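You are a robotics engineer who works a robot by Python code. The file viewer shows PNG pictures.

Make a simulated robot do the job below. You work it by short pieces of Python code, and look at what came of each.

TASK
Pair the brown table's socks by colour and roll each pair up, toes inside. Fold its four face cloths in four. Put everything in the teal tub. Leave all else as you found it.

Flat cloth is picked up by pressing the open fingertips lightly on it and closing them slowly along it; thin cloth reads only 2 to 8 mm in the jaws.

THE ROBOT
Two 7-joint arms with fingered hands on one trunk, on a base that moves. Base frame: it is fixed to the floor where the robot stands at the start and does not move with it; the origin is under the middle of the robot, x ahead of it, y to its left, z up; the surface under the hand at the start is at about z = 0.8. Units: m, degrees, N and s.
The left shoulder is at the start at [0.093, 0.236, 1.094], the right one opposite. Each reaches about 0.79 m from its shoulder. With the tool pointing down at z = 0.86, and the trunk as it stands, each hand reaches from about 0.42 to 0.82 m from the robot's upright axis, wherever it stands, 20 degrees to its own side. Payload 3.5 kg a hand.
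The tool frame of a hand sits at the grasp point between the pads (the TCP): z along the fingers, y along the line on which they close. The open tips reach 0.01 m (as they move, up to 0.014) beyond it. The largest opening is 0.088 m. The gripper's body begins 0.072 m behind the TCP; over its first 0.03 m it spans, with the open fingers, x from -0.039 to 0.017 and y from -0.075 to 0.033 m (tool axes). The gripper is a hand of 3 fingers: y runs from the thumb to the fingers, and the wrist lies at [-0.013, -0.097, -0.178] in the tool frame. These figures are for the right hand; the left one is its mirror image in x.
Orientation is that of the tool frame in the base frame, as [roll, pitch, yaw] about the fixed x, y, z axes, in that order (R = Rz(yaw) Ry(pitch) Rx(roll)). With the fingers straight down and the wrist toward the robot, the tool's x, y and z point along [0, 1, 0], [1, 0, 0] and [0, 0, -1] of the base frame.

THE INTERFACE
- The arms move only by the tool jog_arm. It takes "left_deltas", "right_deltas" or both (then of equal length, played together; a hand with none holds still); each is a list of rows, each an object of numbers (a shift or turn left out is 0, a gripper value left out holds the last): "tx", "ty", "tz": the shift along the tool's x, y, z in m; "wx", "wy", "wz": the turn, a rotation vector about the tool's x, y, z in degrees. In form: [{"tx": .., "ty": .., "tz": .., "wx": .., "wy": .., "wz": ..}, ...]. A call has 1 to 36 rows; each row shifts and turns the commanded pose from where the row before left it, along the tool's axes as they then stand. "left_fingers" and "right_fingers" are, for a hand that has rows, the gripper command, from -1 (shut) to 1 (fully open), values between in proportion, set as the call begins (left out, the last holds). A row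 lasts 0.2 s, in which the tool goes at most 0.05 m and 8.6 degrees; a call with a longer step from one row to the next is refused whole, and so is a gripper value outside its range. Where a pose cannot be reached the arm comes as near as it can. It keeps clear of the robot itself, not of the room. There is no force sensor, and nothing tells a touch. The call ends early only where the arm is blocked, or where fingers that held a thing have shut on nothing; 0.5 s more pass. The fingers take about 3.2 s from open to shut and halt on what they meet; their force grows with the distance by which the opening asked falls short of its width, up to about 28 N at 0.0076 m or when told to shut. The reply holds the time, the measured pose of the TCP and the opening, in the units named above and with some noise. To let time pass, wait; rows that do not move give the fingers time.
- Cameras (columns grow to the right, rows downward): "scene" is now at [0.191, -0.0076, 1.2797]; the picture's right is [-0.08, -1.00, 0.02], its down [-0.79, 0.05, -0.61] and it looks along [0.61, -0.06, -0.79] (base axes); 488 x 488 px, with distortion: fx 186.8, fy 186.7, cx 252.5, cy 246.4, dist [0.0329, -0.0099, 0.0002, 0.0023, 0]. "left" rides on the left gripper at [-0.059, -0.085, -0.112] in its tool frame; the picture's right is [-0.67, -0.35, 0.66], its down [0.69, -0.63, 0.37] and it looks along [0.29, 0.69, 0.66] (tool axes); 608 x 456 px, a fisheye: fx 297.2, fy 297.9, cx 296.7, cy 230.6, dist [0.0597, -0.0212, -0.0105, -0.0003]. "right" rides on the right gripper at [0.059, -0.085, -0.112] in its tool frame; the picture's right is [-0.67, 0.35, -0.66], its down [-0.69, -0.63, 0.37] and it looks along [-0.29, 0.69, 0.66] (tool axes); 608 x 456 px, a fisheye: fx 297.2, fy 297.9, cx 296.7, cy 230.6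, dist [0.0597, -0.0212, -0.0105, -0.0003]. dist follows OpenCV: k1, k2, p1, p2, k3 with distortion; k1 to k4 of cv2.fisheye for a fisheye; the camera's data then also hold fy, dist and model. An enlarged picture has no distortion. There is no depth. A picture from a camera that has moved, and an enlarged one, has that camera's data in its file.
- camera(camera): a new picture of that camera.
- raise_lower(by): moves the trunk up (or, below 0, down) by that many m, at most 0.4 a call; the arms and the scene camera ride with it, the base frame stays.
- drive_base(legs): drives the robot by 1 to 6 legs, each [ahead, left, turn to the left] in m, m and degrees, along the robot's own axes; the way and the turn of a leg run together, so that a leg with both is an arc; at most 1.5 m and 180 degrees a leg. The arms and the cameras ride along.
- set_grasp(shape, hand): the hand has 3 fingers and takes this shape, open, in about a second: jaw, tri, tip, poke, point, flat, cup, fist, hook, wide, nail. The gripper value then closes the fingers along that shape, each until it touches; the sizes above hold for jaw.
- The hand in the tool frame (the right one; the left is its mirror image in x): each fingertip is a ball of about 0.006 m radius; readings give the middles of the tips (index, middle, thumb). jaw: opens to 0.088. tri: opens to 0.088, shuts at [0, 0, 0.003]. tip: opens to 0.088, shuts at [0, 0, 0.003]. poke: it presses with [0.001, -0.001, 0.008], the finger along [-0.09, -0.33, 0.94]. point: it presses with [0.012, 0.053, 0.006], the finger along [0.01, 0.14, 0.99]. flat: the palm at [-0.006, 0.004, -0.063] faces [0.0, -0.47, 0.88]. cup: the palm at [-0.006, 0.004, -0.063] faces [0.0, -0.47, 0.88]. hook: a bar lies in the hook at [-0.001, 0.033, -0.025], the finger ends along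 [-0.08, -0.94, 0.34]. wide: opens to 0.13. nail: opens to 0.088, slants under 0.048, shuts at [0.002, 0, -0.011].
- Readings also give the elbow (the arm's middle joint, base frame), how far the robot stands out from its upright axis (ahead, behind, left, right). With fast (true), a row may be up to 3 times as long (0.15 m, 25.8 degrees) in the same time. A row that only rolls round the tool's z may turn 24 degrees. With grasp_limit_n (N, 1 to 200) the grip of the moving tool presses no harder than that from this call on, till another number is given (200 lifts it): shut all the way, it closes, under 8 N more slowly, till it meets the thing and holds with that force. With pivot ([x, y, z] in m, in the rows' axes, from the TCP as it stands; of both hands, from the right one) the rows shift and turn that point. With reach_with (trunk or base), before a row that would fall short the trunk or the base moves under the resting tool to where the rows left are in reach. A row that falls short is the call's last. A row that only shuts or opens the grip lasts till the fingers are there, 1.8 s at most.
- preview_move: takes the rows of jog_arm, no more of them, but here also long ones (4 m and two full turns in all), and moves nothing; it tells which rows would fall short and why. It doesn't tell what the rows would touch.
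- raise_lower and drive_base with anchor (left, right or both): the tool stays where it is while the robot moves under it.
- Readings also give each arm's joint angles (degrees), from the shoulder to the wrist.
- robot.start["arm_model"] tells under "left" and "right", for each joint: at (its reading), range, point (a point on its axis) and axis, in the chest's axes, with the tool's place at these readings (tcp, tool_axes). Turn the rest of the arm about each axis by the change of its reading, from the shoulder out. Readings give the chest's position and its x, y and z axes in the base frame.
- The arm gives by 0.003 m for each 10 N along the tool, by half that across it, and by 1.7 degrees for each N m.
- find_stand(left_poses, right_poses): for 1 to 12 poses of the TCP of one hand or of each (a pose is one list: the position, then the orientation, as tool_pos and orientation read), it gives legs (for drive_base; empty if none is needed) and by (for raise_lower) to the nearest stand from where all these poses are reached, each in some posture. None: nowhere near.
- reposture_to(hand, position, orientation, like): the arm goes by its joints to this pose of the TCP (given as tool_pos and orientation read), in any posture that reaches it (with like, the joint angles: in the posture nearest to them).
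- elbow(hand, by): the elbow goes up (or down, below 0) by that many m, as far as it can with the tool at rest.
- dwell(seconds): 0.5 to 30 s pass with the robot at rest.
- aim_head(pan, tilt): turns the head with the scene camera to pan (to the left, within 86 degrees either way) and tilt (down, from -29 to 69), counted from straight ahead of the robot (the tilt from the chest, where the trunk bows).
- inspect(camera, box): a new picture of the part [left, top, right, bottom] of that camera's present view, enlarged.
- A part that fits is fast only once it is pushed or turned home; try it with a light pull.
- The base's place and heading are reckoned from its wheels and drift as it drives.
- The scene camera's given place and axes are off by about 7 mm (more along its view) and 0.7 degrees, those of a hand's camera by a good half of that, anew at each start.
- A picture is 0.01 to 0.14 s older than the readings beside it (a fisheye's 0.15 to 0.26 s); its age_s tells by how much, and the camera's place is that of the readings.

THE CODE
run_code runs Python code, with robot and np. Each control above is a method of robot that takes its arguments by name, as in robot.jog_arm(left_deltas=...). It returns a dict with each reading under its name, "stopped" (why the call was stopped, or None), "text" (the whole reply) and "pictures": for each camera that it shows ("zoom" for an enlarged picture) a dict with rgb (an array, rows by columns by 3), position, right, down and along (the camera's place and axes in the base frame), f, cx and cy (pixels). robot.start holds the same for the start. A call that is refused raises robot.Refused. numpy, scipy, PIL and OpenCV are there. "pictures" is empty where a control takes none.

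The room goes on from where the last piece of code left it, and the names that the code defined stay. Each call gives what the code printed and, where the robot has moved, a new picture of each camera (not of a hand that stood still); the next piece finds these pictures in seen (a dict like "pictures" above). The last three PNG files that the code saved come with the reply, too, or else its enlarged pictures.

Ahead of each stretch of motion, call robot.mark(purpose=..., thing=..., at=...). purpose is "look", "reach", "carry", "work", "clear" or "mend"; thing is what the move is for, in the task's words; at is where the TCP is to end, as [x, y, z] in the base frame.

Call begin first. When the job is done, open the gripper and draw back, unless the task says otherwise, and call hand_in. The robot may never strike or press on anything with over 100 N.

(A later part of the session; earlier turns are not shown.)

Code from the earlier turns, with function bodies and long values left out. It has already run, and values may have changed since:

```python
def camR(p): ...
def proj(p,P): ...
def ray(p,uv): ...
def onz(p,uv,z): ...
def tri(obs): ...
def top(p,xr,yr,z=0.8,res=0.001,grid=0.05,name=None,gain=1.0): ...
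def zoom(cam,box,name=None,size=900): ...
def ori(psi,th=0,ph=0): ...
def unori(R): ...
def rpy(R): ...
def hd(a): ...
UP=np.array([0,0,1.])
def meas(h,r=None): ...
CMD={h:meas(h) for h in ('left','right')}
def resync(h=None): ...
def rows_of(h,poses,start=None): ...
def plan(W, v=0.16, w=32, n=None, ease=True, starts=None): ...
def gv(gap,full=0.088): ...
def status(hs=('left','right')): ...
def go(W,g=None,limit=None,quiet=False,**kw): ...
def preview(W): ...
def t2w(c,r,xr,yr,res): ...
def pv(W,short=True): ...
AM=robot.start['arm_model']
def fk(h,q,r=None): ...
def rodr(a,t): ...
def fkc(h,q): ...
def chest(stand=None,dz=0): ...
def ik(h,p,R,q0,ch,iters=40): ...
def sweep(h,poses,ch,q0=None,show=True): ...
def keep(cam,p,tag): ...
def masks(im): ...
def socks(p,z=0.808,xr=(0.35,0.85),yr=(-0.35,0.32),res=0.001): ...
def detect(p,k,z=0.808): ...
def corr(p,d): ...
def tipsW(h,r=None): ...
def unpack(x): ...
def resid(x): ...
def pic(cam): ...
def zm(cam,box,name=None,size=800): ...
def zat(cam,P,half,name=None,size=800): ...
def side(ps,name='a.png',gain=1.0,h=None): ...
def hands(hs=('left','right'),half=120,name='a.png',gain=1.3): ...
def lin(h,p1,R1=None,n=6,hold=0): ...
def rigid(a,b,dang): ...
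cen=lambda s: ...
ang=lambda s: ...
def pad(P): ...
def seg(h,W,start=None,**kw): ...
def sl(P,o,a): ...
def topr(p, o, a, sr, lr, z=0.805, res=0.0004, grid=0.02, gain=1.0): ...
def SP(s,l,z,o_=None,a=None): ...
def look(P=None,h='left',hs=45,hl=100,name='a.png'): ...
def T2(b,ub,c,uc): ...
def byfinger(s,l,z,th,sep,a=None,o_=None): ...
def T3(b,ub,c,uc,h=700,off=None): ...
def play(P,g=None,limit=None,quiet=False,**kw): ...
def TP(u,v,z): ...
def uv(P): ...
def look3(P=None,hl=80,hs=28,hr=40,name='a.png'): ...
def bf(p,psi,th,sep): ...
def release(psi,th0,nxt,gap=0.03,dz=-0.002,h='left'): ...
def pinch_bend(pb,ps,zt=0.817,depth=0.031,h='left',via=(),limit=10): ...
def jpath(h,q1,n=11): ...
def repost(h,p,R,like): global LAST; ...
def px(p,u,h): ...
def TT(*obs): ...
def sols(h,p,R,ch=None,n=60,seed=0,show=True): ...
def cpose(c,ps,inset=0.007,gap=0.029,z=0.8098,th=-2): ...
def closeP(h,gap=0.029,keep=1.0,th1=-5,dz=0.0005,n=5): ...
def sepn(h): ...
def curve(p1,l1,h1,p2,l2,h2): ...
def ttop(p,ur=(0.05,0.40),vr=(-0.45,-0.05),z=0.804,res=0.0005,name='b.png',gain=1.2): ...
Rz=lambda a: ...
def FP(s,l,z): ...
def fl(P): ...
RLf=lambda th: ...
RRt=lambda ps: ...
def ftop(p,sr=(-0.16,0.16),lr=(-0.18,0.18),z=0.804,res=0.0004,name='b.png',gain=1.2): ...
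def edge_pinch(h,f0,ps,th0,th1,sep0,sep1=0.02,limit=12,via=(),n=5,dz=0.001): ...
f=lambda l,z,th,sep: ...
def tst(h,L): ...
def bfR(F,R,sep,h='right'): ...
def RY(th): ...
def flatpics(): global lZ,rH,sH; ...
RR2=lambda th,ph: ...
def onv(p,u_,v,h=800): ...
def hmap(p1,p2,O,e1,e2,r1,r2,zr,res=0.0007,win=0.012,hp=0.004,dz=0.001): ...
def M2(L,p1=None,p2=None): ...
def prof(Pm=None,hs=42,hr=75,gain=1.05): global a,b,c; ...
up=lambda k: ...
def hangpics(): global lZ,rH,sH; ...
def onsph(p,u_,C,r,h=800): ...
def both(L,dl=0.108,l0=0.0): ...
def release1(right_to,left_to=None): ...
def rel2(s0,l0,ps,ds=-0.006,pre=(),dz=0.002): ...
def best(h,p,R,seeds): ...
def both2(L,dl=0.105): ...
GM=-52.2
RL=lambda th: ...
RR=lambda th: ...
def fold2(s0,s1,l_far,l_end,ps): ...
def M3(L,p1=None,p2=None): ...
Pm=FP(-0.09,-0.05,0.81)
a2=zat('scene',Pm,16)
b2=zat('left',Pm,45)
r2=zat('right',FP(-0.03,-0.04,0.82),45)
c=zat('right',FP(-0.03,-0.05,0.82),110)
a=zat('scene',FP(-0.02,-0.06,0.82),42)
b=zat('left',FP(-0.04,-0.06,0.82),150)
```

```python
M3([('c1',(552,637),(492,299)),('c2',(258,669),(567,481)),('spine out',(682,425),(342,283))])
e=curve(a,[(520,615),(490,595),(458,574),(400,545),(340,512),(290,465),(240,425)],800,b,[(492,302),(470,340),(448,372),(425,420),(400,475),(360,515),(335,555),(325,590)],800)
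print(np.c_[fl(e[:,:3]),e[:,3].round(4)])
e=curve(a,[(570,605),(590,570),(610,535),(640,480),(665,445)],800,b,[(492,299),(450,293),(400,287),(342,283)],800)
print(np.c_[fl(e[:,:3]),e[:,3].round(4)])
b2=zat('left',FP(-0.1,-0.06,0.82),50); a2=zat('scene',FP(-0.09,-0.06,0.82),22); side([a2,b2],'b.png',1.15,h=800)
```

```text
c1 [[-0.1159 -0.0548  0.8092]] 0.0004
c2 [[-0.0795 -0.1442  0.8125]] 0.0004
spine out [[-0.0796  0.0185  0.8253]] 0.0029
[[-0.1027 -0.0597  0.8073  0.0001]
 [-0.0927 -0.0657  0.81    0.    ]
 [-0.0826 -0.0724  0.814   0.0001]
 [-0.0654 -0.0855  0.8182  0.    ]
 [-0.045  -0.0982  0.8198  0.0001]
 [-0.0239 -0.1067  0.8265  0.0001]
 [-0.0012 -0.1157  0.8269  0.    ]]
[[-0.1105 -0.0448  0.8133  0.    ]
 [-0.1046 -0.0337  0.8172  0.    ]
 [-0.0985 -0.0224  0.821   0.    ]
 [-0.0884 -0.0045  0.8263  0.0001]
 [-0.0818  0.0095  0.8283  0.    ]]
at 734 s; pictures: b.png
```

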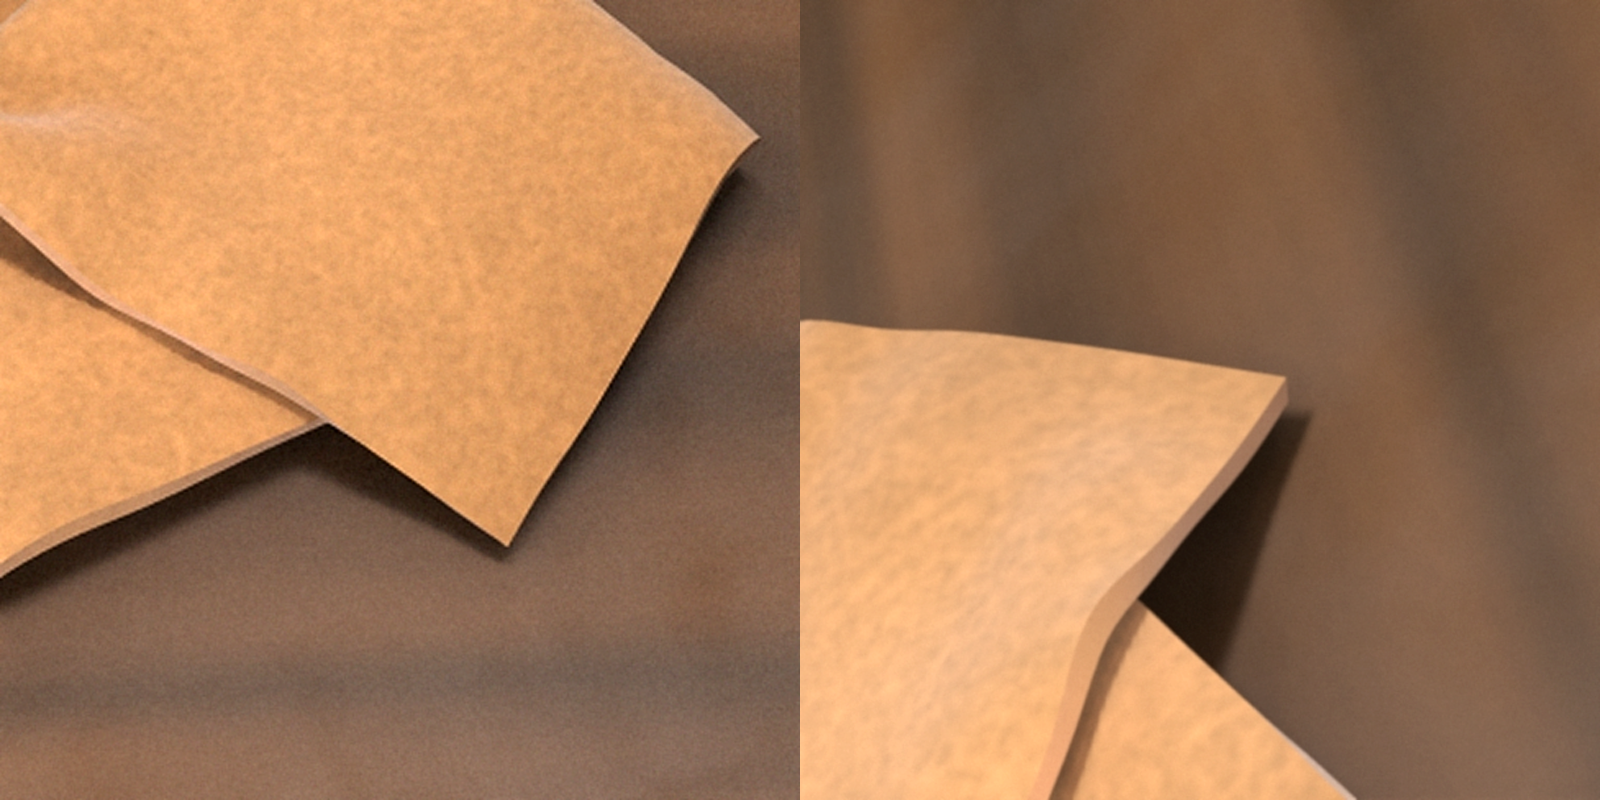

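```python
def bt(T,ps,th,sep,ph=0):
    R=ori(ps,th,ph); return np.array(T)-R@np.array([0,-sep/2,0.003]),R
c1=FP(-0.1159,-0.0548,0.806)
print(c1,uv(c1))
for ps in (30,20,10,0):
  for th in (-30,-22):
    T1=c1+0.007*hd(21)+0.003*hd(-69); T0=T1-0.022*hd(ps)
    W=[(FP(-0.075,-0.135,0.895),ori(-30,-14)),bt(T0+UP*0.03-0.004*hd(ps),ps,th,0.038),bt(T0,ps,th,0.038),bt(T1,ps,th,0.038),(FP(-0.08,-0.095,0.858),ori(ps-15,th)),(FP(-0.068,-0.122,0.832),ori(ps-28,th))]
    print(ps,th,pv({'left':W})[:330])
sweep('left',W,chest());
```

```text
[0.48947703 0.02802458 0.806     ] [[ 0.108 -0.26 ]]
30 -30 every row is in reach
30 -22 every row is in reach
20 -30 every row is in reach
20 -22 every row is in reach
10 -30 every row is in reach
10 -22 every row is in reach
0 -30 every row is in reach
0 -22 every row is in reach
l [0.473 0.116 0.895] [-30. -14.  -0.] err 0.000 [46, 55, -62, 132, 40, -63, 67] elb [0.23 0.45 1.05] wr [0.36 0.2  1.04]
l [0.488 0.028 0.846] [  0. -22.   0.] err 0.000 [28, 17, -62, 117, 5, -97, 90] elb [0.2  0.29 0.9 ] wr [0.33 0.04 0.97]
l [0.492 0.028 0.816] [  0. -22.   0.] err 0.000 [25, 16, -62, 112, -1, -89, 88] elb [0.19 0.28 0.9 ] wr [0.34 0.04 0.94]
l [0.514 0.028 0.816] [  0. -22.   0.] err 0.000 [26, 14, -59, 109, 0, -86, 85] elb [0.2  0.28 0.9 ] wr [0.36 0.04 0.94]
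l [0.493 0.082 0.858] [-15. -22.   0.] err 0.000 [28, 33, -55, 125, 15, -75, 72] elb [0.19 0.37 0.94] wr [0.35 0.13 0.99]
l [0.486 0.11  0.832] [-28. -22.  -0.] err 0.000 [31, 47, -58, 122, 18, -49, 60] elb [0.18 0.43 0.98] wr [0.35 0.2  0.96]
at 734 s; pictures: scene
```

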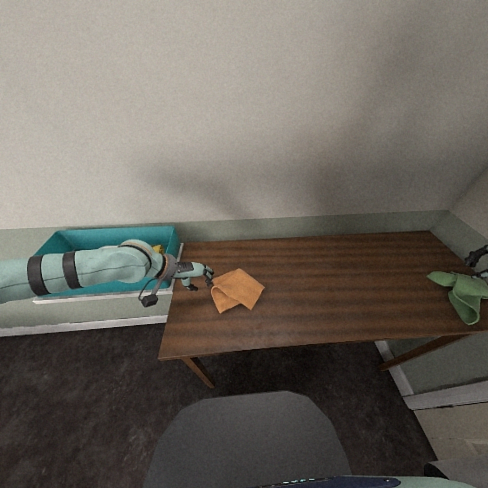

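```python
ps,th=15,-28
T1=c1+0.007*hd(21)+0.003*hd(-69); T0=T1-0.020*hd(ps)+UP*0.0008
W=[(FP(-0.075,-0.135,0.893),ori(-30,-15)),bt(T0+UP*0.035-0.008*hd(ps),ps-6,th+2,0.038),bt(T0,ps,th,0.038)]
print(AM['left']['range'])
sweep('left',W+[bt(T1,ps,th,0.038)],chest())
P=plan({'left':W},v=[0.12,0.12,0.06],w=30); r=pv(P); print(r[:200])
if r.startswith('every'):
    robot.mark(purpose='mend',thing='orange face cloth',at=[float(x) for x in W[-1][0]])
    play(P)
    a=zat('scene',c1,24); b=zat('left',c1,70); side([a,b],'a.png',1.15,h=800)
    print(fl(tipsW('left')))
```

```text
[[-66.0, 170.0], [-23.0, 147.0], [-147.0, 147.0], [2.0, 144.0], [-164.0, 164.0], [-164.0, 164.0], [-172.0, 172.0]]
l [0.473 0.116 0.893] [-30. -15.  -0.] err 0.000 [45, 54, -61, 132, 38, -62, 66] elb [0.23 0.45 1.04] wr [0.36 0.2  1.04]
l [0.486 0.023 0.853] [  9. -26.   0.] err 0.000 [22, 9, -61, 114, -7, -102, 93] elb [0.18 0.25 0.89] wr [0.32 0.01 0.97]
l [0.493 0.027 0.818] [ 15. -28.  -0.] err 0.000 [18, 5, -60, 105, -19, -96, 96] elb [0.16 0.23 0.88] wr [ 0.33 -0.    0.93]
l [0.512 0.032 0.818] [ 15. -28.  -0.] err 0.000 [20, 5, -58, 103, -18, -93, 95] elb [0.17 0.22 0.88] wr [0.35 0.   0.93]
every row is in reach
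left pos [0.4926 0.0252 0.819 ] ypr [ 15.2 -27.9  -0.2] err mm [-0.  -1.3  0.6] deg 0.2 gap 0.0235 tips [[-0.0046, 0.0185, 0.0043], [0.0104, 0.0182, 0.0032], [0.0002, -0.0195, 0.0033]] elb [0.207, 0.255, 0.897] q [28, 10, -68, 106, -6, -108, 111]
t 737.3 stopped None
wall 3 s
[[-0.1    -0.0393  0.8239]
 [-0.0949 -0.0535  0.8247]
 [-0.1296 -0.0569  0.807 ]]
at 737 s; pictures: scene, left, a.png
```

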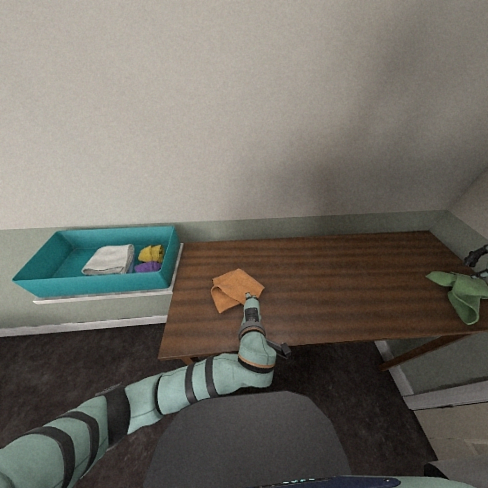

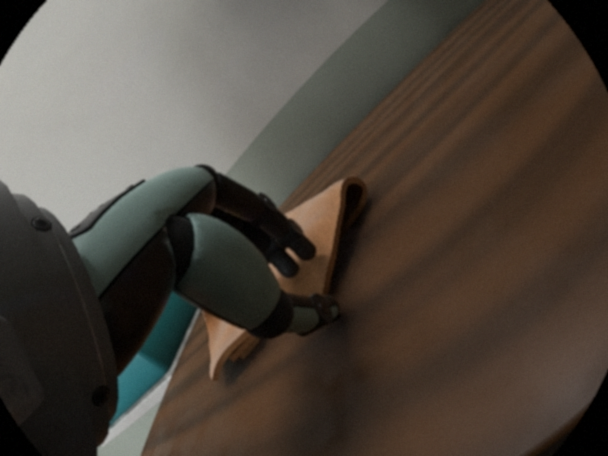

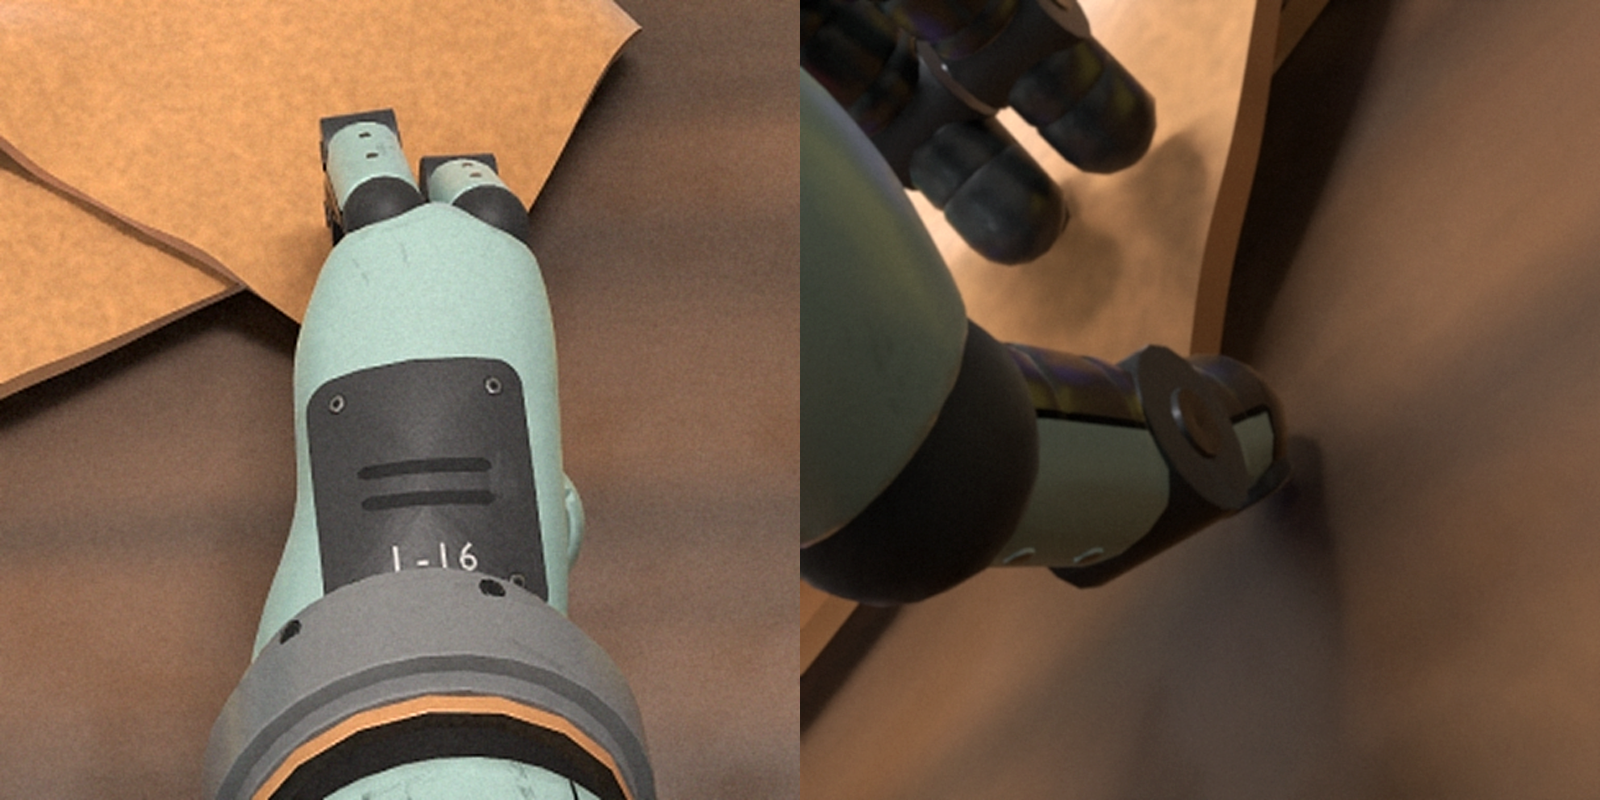

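```python
T1=c1+0.008*hd(21)+0.003*hd(-69)-UP*0.0004
p1,R1=bt(T1,ps,th,0.038)
pm=bt(T0+0.004*hd(ps)-UP*0.0012,ps,th,0.038)
play({'left':[pm]+seg('left',[(p1,R1)],start=pm,n=4,ease=False)})
b=zat('left',c1,70); a=zat('scene',c1+0.03*hd(15),30); side([a,b],'a.png',1.2,h=800)
print(fl(tipsW('left')))
```

```text
left pos [0.5127 0.031  0.8188] ypr [ 15.2 -27.7  -0.2] err mm [-0.2 -1.1  1.6] deg 0.4 gap 0.0243 tips [[-0.0046, 0.0185, 0.0043], [0.0098, 0.0171, 0.0028], [-0.0005, -0.0197, 0.0024]] elb [0.219, 0.257, 0.902] q [30, 10, -66, 104, -5, -105, 110]
t 738.7 stopped None
wall 4 s
[[-0.0805 -0.0316  0.8236]
 [-0.0768 -0.0456  0.8242]
 [-0.111  -0.0487  0.8075]]
at 739 s; pictures: scene, left, a.png
```

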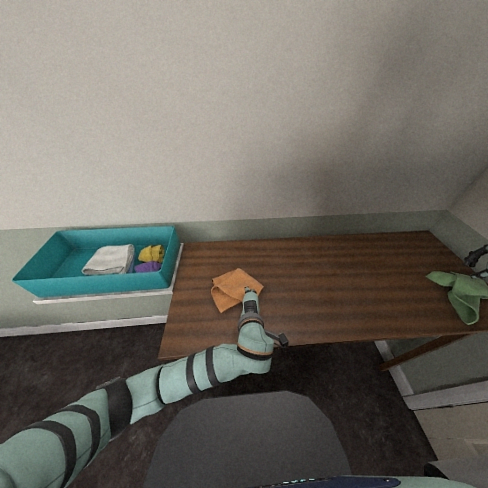

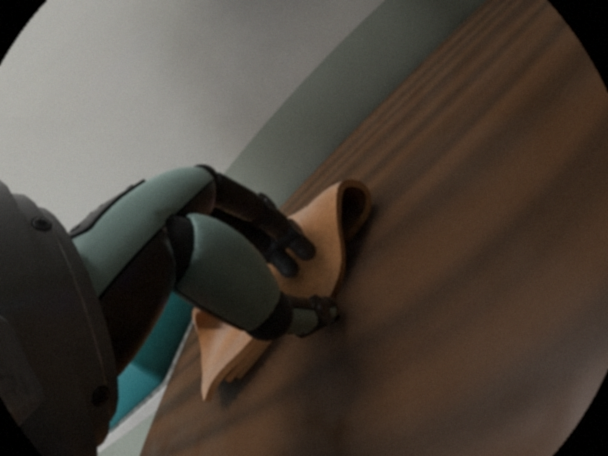

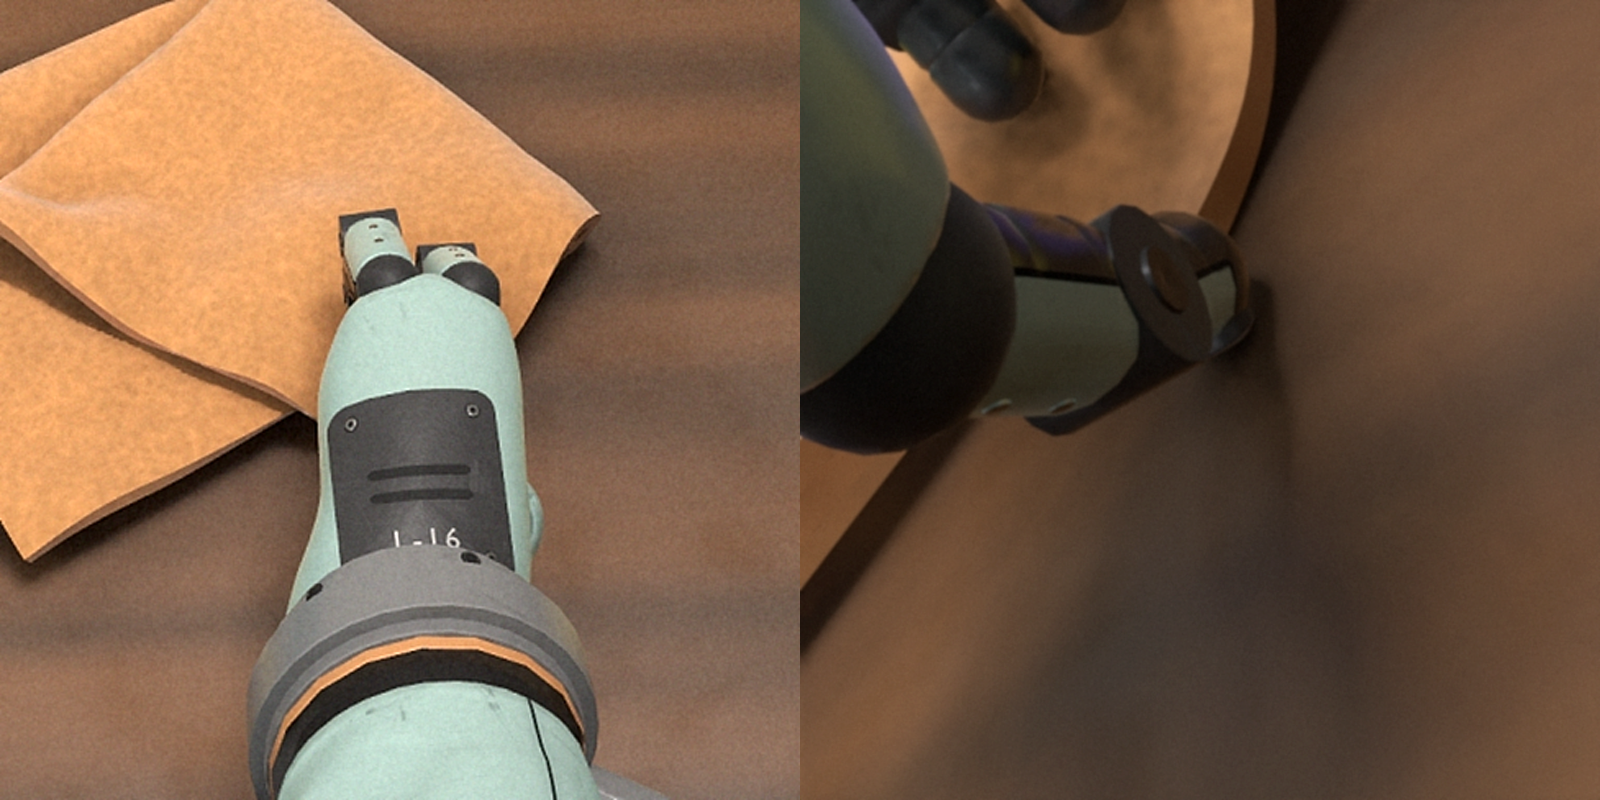

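```python
b=zat('left',tipsW('left')[2]+0.015*hd(15)+UP*0.005,45); b2=zat('left',FP(-0.06,-0.02,0.82),90)
g=lambda p:(255*(p['rgb']/255.)**0.6).astype(np.uint8)
side([g(b),g(b2)],'a.png',1.0,h=800)
for nm,P in [('tip0',FP(-0.1159,-0.0548,0.809)),('e1',FP(-0.1046,-0.0337,0.8172)),('e1low',FP(-0.1046,-0.0337,0.804)),('thumb',tipsW('left')[2]),('e2',FP(-0.0884,-0.0045,0.826)),('e2low',FP(-0.0884,-0.0045,0.804))]:
    print(nm,(proj(b2,P)*800/b2['rgb'].shape[0]).round(0))
```

```text
tip0 [[434. 772.]]
e1 [[461. 548.]]
e1low [[540. 614.]]
thumb [[462. 718.]]
e2 [[505. 301.]]
e2low [[620. 407.]]
at 739 s; pictures: a.png
```

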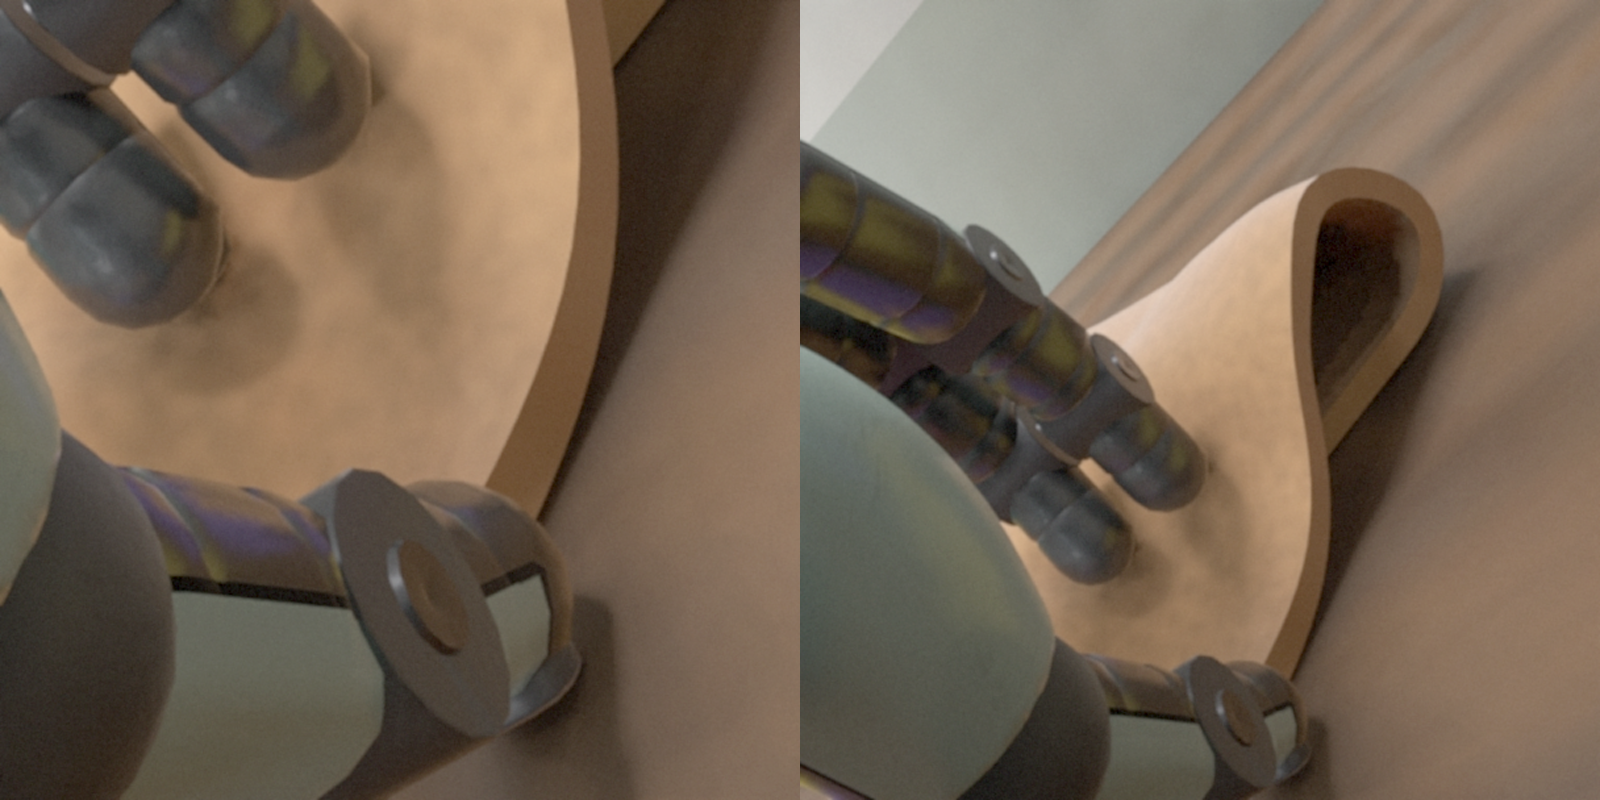

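```python
T=T1+UP*0.0004
play({'left':[bt(T,ps,-24,0.038),bt(T,ps,-20,0.038)]},quiet=True)
P=[bt(T+UP*dz,ps,t,s) for t,s,dz in [(-17,0.035,0),(-14,0.031,0),(-11,0.027,0.0003),(-10,0.023,0.0006),(-10,0.021,0.001),(-10,0.021,0.001)]]
play({'left':P},g={'left':-1},limit=12); print(sepn('left'),fl(tipsW('left')))
b=zat('left',meas('left')[0],70); a=zat('scene',c1+0.03*hd(15),30); side([a,g(b)],'a.png',1.0,h=800)
```

```text
left pos [0.508  0.0291 0.8136] ypr [ 15.1 -10.1   0. ] err mm [ 0.5 -1.5  1.8] deg 0.1 gap 0.0 tips [[-0.0046, 0.0022, 0.0028], [0.0109, -0.0002, 0.0046], [0.0017, -0.005, 0.0043]] elb [0.219, 0.236, 0.9] q [28, 6, -55, 105, 14, -111, 99]
t 741.3 stopped None
wall 7 s
(array([ 9.7, 10.4]), 0.0) [[-0.0999 -0.039   0.8112]
 [-0.0958 -0.0541  0.809 ]
 [-0.1038 -0.0475  0.8085]]
at 742 s; pictures: scene, left, a.png
```

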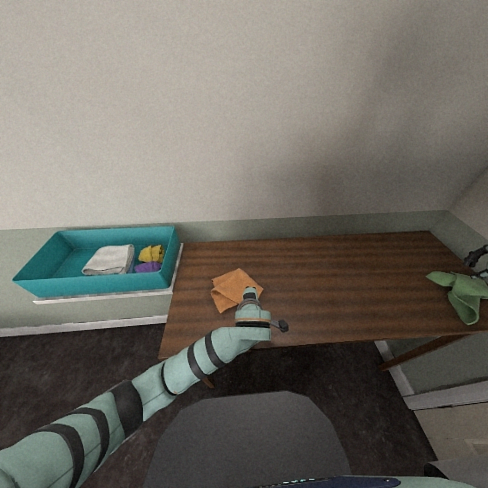

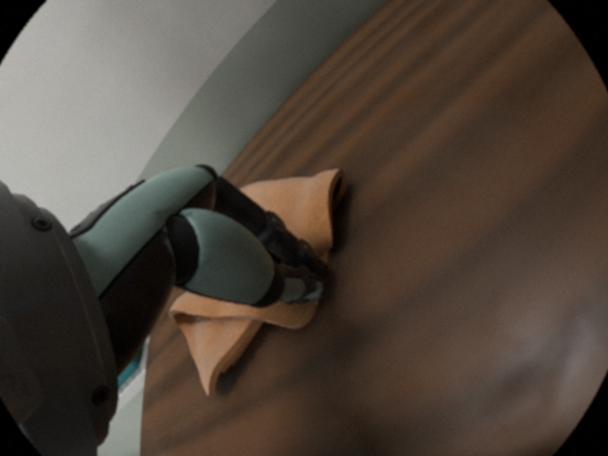

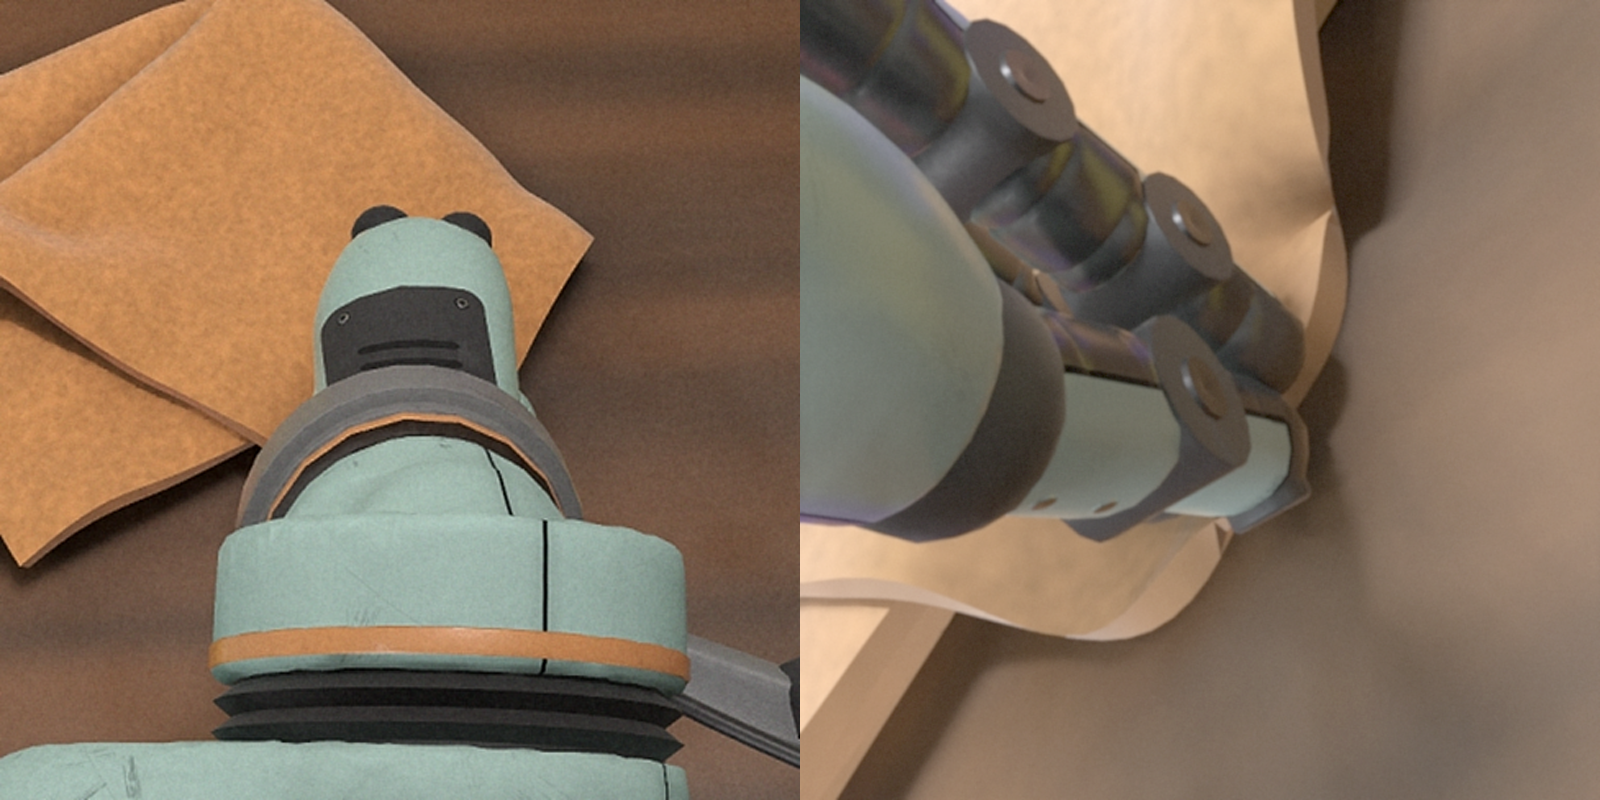

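```python
p0,Ra=CMD['left']
go({'left':[(p0+UP*0.012,Ra),(p0+UP*0.032+0.004*hd(GM+90)-0.006*hd(GM),ori(12,-16))]},v=0.06)
print(sepn('left'))
b=zat('left',meas('left')[0]-UP*0.015,90); a=zat('scene',c1+0.03*hd(15),30); side([a,g(b)],'a.png',1.0,h=800)
```

```text
left pos [0.5074 0.0368 0.8449] ypr [ 12.3 -15.8  -0.2] err mm [ 0.4 -1.   1.1] deg 0.3 gap 0.0 tips [[-0.0056, 0.0005, 0.0027], [0.009, -0.0015, 0.0026], [0.0018, 0.0022, 0.0011]] elb [0.222, 0.254, 0.902] q [30, 9, -57, 112, 13, -112, 98]
t 743.2 stopped None
wall 6 s
(array([7.8, 8.2]), 0.0)
at 744 s; pictures: scene, left, a.png
```

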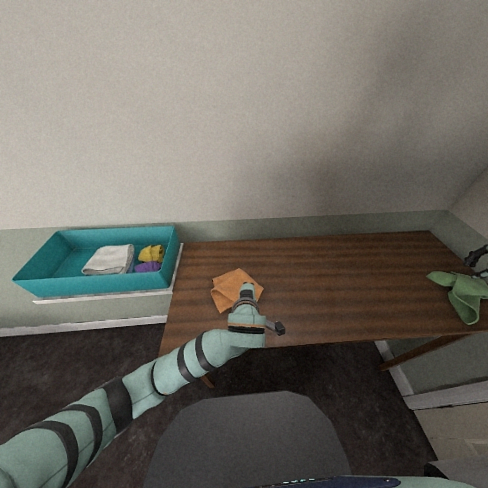

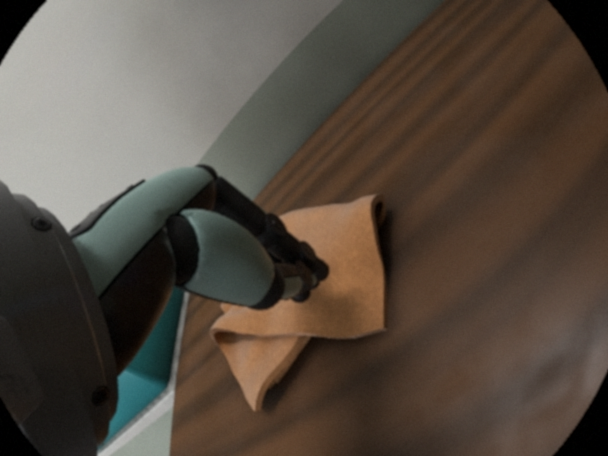

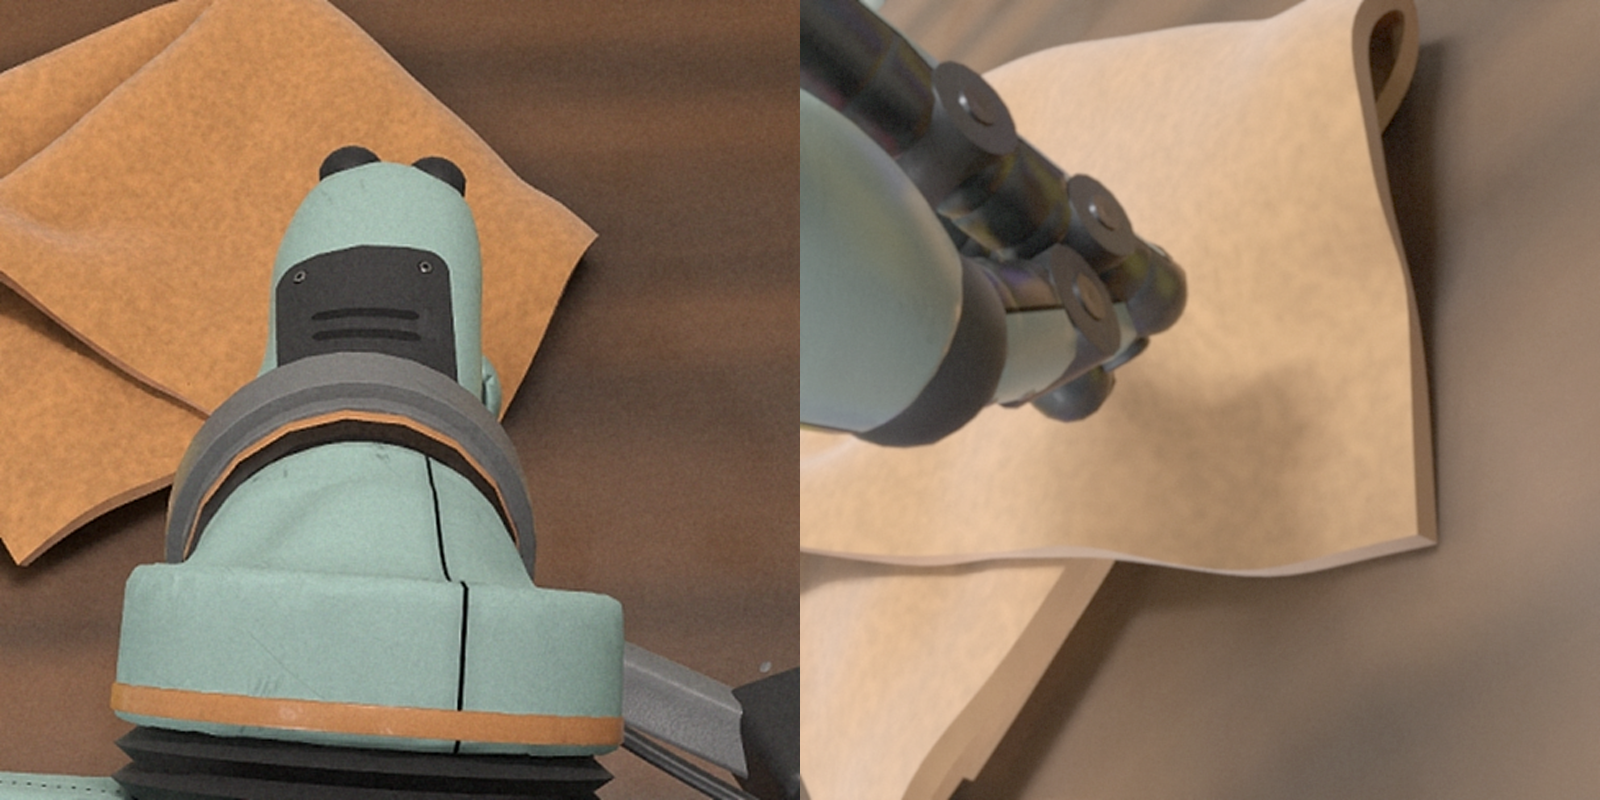

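```python
print(fl(onz(b,px(b,[(618,537)],800),0.808)))
for ps in (-75,-88,-100):
    f0=FP(-0.112,-0.020,0.8065)
    W=[(FP(-0.09,-0.06,0.875),ori(-35,-6)),(bf(f0,ps,12,0.042)[0]+UP*0.04,ori(ps,12)),bf(f0,ps,12,0.042),(FP(-0.07,-0.07,0.86),ori(ps-15,15)),(FP(-0.07,-0.105,0.835),ori(ps-26,20))]
    print(ps,pv({'left':W})[:200]); sweep('left',W,chest())
```

```text
[[-0.1241 -0.0524  0.808 ]]
-75 every row is in reach
l [0.507 0.048 0.875] [-35.  -6.  -0.] err 0.000 [48, 34, -57, 117, 54, -77, 55] elb [0.28 0.37 1.  ] wr [0.42 0.12 1.04]
l [0.509 0.022 0.854] [-75.  12.   0.] err 0.000 [67, 27, -68, 94, 93, -77, 9] elb [0.36 0.33 1.06] wr [0.51 0.08 1.05]
l [0.509 0.022 0.814] [-75.  12.   0.] err 0.000 [63, 25, -68, 90, 88, -75, 5] elb [0.35 0.32 1.03] wr [0.51 0.08 1.01]
l [0.516 0.068 0.86 ] [-90.  15.   0.] err 0.000 [67, 31, -65, 91, 104, -85, -10] elb [0.35 0.34 1.07] wr [0.53 0.12 1.06]
l [0.495 0.096 0.835] [-101.   20.    0.] err 0.000 [65, 33, -68, 94, 104, -89, -18] elb [0.34 0.35 1.06] wr [0.51 0.12 1.04]
-88 every row is in reach
l [0.507 0.048 0.875] [-35.  -6.  -0.] err 0.000 [48, 34, -57, 117, 54, -77, 55] elb [0.28 0.37 1.  ] wr [0.42 0.12 1.04]
l [0.513 0.023 0.854] [-88.  12.   0.] err 0.000 [69, 26, -68, 89, 101, -79, -7] elb [0.36 0.32 1.06] wr [0.52 0.08 1.05]
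l [0.513 0.023 0.814] [-88.  12.   0.] err 0.000 [63, 23, -67, 85, 96, -78, -11] elb [0.35 0.31 1.04] wr [0.52 0.08 1.01]
l [0.516 0.068 0.86 ] [-103.   15.    0.] err 0.000 [67, 29, -64, 88, 110, -91, -23] elb [0.36 0.33 1.06] wr [0.54 0.11 1.06]
l [0.495 0.096 0.835] [-114.   20.    0.] err 0.000 [66, 31, -67, 92, 108, -93, -30] elb [0.35 0.35 1.06] wr [0.52 0.12 1.04]
-100 every row is in reach
l [0.507 0.048 0.875] [-35.  -6.  -0.] err 0.000 [48, 34, -57, 117, 54, -77, 55] elb [0.28 0.37 1.  ] wr [0.42 0.12 1.04]
l [0.517 0.023 0.854] [-100.   12.    0.] err 0.000 [69, 24, -67, 84, 108, -84, -21] elb [0.37 0.31 1.06] wr [0.54 0.08 1.05]
l [0.517 0.023 0.814] [-100.   12.    0.] err 0.000 [64, 20, -65, 80, 103, -84, -25] elb [0.35 0.29 1.03] wr [0.54 0.08 1.01]
l [0.516 0.068 0.86 ] [-115.   15.    0.] err 0.000 [67, 26, -63, 85, 114, -97, -33] elb [0.36 0.32 1.06] wr [0.55 0.11 1.06]
l [0.495 0.096 0.835] [-126.   20.    0.] err 0.000 [66, 30, -68, 91, 112, -97, -40] elb [0.35 0.34 1.06] wr [0.52 0.11 1.04]
at 744 s; pictures: scene
```

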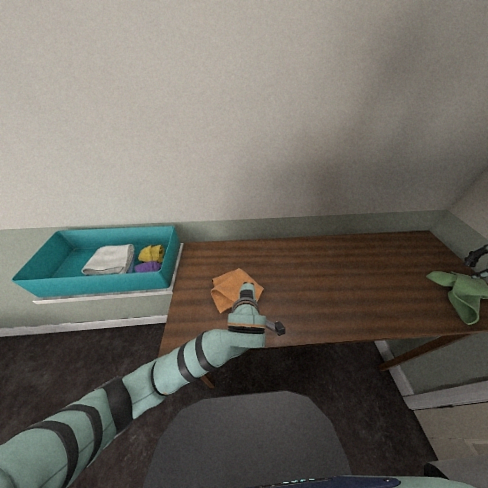

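```python
ps=-92
f0=FP(-0.118,-0.020,0.8065)
W=[(FP(-0.095,-0.05,0.866),ori(-30,-4)),(bf(f0,ps,14,0.042)[0]+UP*0.036,ori(ps,14))]
P=plan({'left':W},v=0.1,w=38); r=pv(P); print(r[:100])
if r.startswith('every'):
    robot.mark(purpose='mend',thing='orange face cloth',at=[float(x) for x in W[-1][0]])
    play(P,g={'left':gv(0.029)})
    a=zat('scene',FP(-0.08,-0.04,0.82),30); b=zat('left',FP(-0.1,-0.04,0.81),90); side([a,b],'a.png',1.15,h=800)
    print(fl(tipsW('left')))
```

```text
every row is in reach
left pos [0.5099 0.0175 0.8513] ypr [-91.9  13.8  -0.1] err mm [ 0.1 -1.4  0.8] deg 0.2 gap 0.0275 tips [[-0.0054, 0.0208, 0.0042], [0.0099, 0.0216, 0.0038], [0.0006, -0.0206, 0.0034]] elb [0.359, 0.307, 1.046] q [66, 22, -63, 89, 100, -87, -7]
t 747.5 stopped None
wall 4 s
[[-0.1226 -0.0227  0.8423]
 [-0.1114 -0.0122  0.8424]
 [-0.0925 -0.0496  0.8529]]
at 748 s; pictures: scene, left, a.png
```

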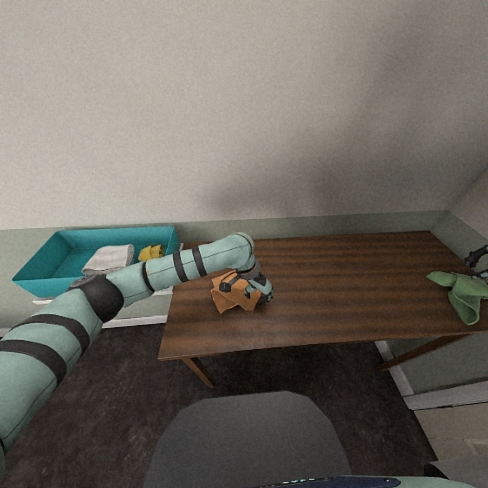

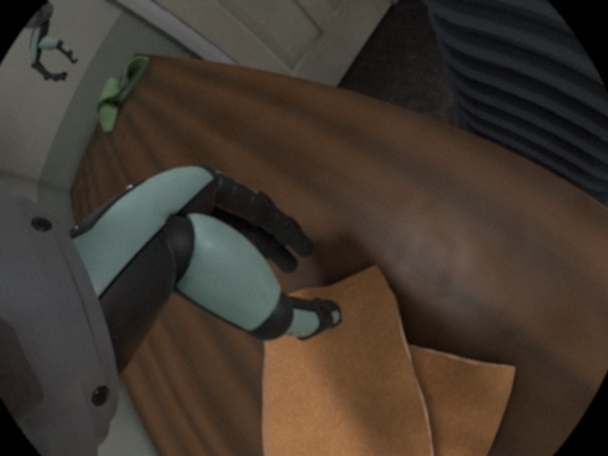

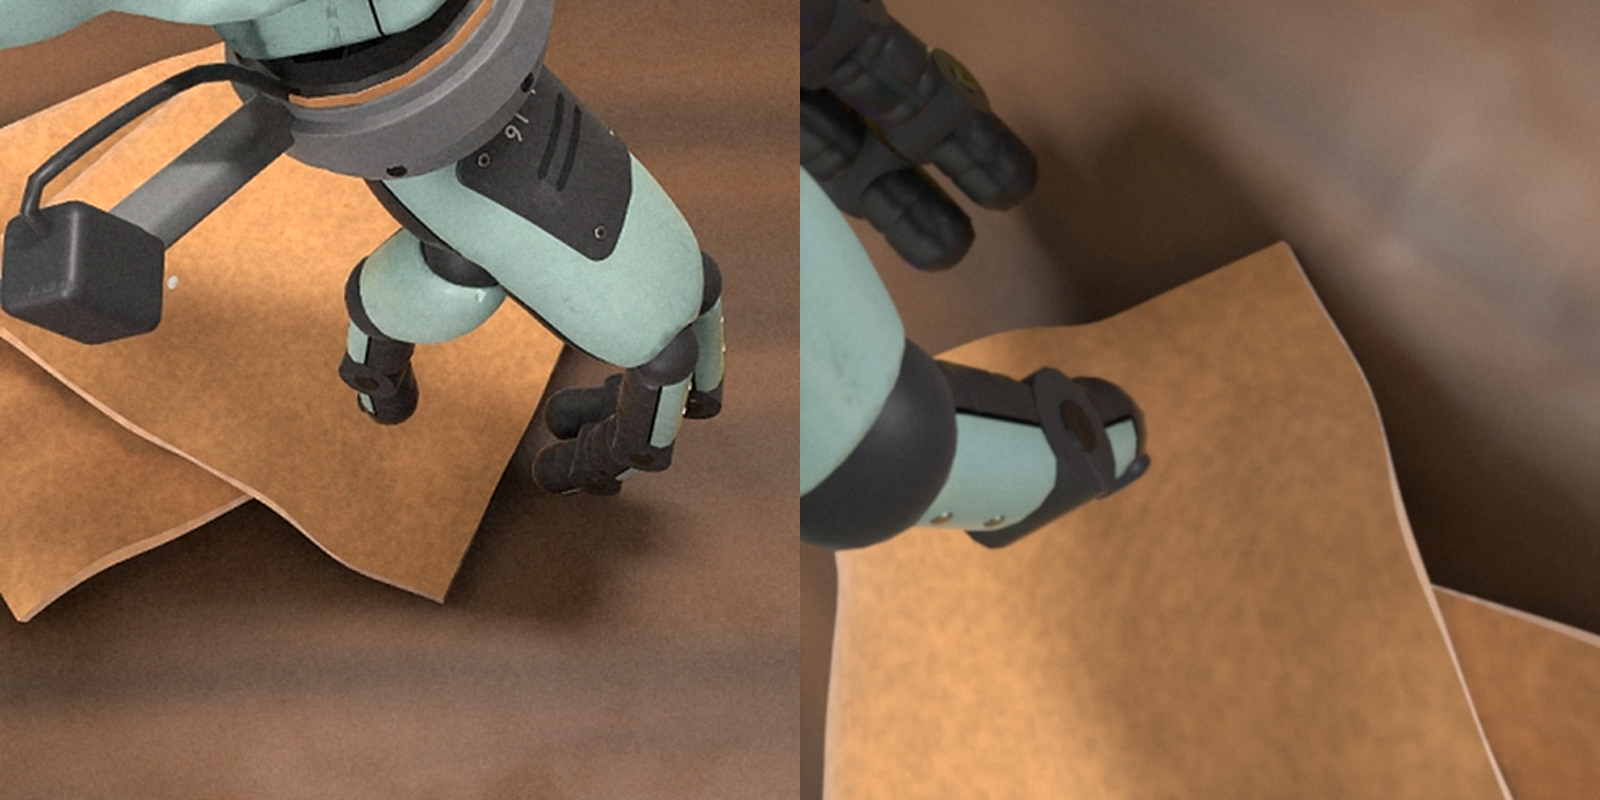

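```python
M3([('c1',(443,602),(483,241)),('cross',(252,498),(632,585))])
e=curve(a,[(458,565),(478,520),(500,470),(525,415),(545,380),(562,345)],800,b,[(483,241),(400,278),(330,310),(290,324),(230,328),(190,336),(140,358)],800)
print(np.c_[fl(e[:,:3]),e[:,3].round(4)])
e=curve(a,[(400,586),(350,568),(320,545),(280,515)],800,b,[(483,241),(530,310),(565,370),(582,420),(600,490),(632,585),(670,700)],800)
print(np.c_[fl(e[:,:3]),e[:,3].round(4)])
```

```text
c1 [[-0.1221 -0.0531  0.8048]] 0.0001
cross [[-0.0807 -0.083   0.8143]] 0.0008
[[-0.1167 -0.0458  0.8068  0.    ]
 [-0.1098 -0.0362  0.8084  0.0001]
 [-0.1029 -0.0261  0.8121  0.    ]
 [-0.0986 -0.0169  0.824   0.    ]
 [-0.093  -0.0078  0.8242  0.0001]
 [-0.0894 -0.0016  0.8218  0.0042]]
[[-0.1157 -0.0611  0.8101  0.    ]
 [-0.1069 -0.0697  0.8125  0.    ]
 [-0.1025 -0.0751  0.8221  0.    ]
 [-0.0929 -0.0806  0.8257  0.    ]]
at 748 s; pictures: none, as the robot has not moved
```

```python
ps=-100; f0=FP(-0.1115,-0.0205,0.8062)
p,R=bf(f0,ps,20,0.042)
go({'left':[(p+UP*0.016,R),(p,R)]},v=0.07,quiet=True); print(fl(tipsW('left')))
P=[bf(f0-d*hd(ps)+UP*dz,ps,t,s) for d,dz,t,s in [(0.005,0,21,0.040),(0.011,0,24,0.035),(0.016,0.001,27,0.029),(0.019,0.002,30,0.023),(0.021,0.004,32,0.018),(0.021,0.005,32,0.017),(0.021,0.005,32,0.017)]]
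play({'left':P},g={'left':-1},limit=12); print(sepn('left'),fl(tipsW('left')))
a=zat('scene',FP(-0.08,-0.04,0.82),30); b=zat('left',FP(-0.1,-0.04,0.81),90); side([a,b],'a.png',1.15,h=800)
```

```text
[[-0.1135 -0.0247  0.8062]
 [-0.105  -0.0124  0.806 ]
 [-0.0819 -0.0457  0.8208]]
left pos [0.5192 0.0295 0.8189] ypr [-100.2   31.9   -0.1] err mm [ 0.6 -0.3  0.7] deg 0.2 gap 0.0 tips [[-0.0039, 0.0019, 0.003], [0.0081, 0.0027, 0.0053], [0.0008, -0.0105, 0.004]] elb [0.379, 0.2609, 1.06] q [72, 15, -73, 79, 98, -97, -7]
t 750.3 stopped None
wall 6 s
(array([13.3, 15.1]), 0.0) [[-0.0941 -0.0406  0.8154]
 [-0.0857 -0.0321  0.813 ]
 [-0.0828 -0.0445  0.8211]]
at 750 s; pictures: scene, left, a.png
```

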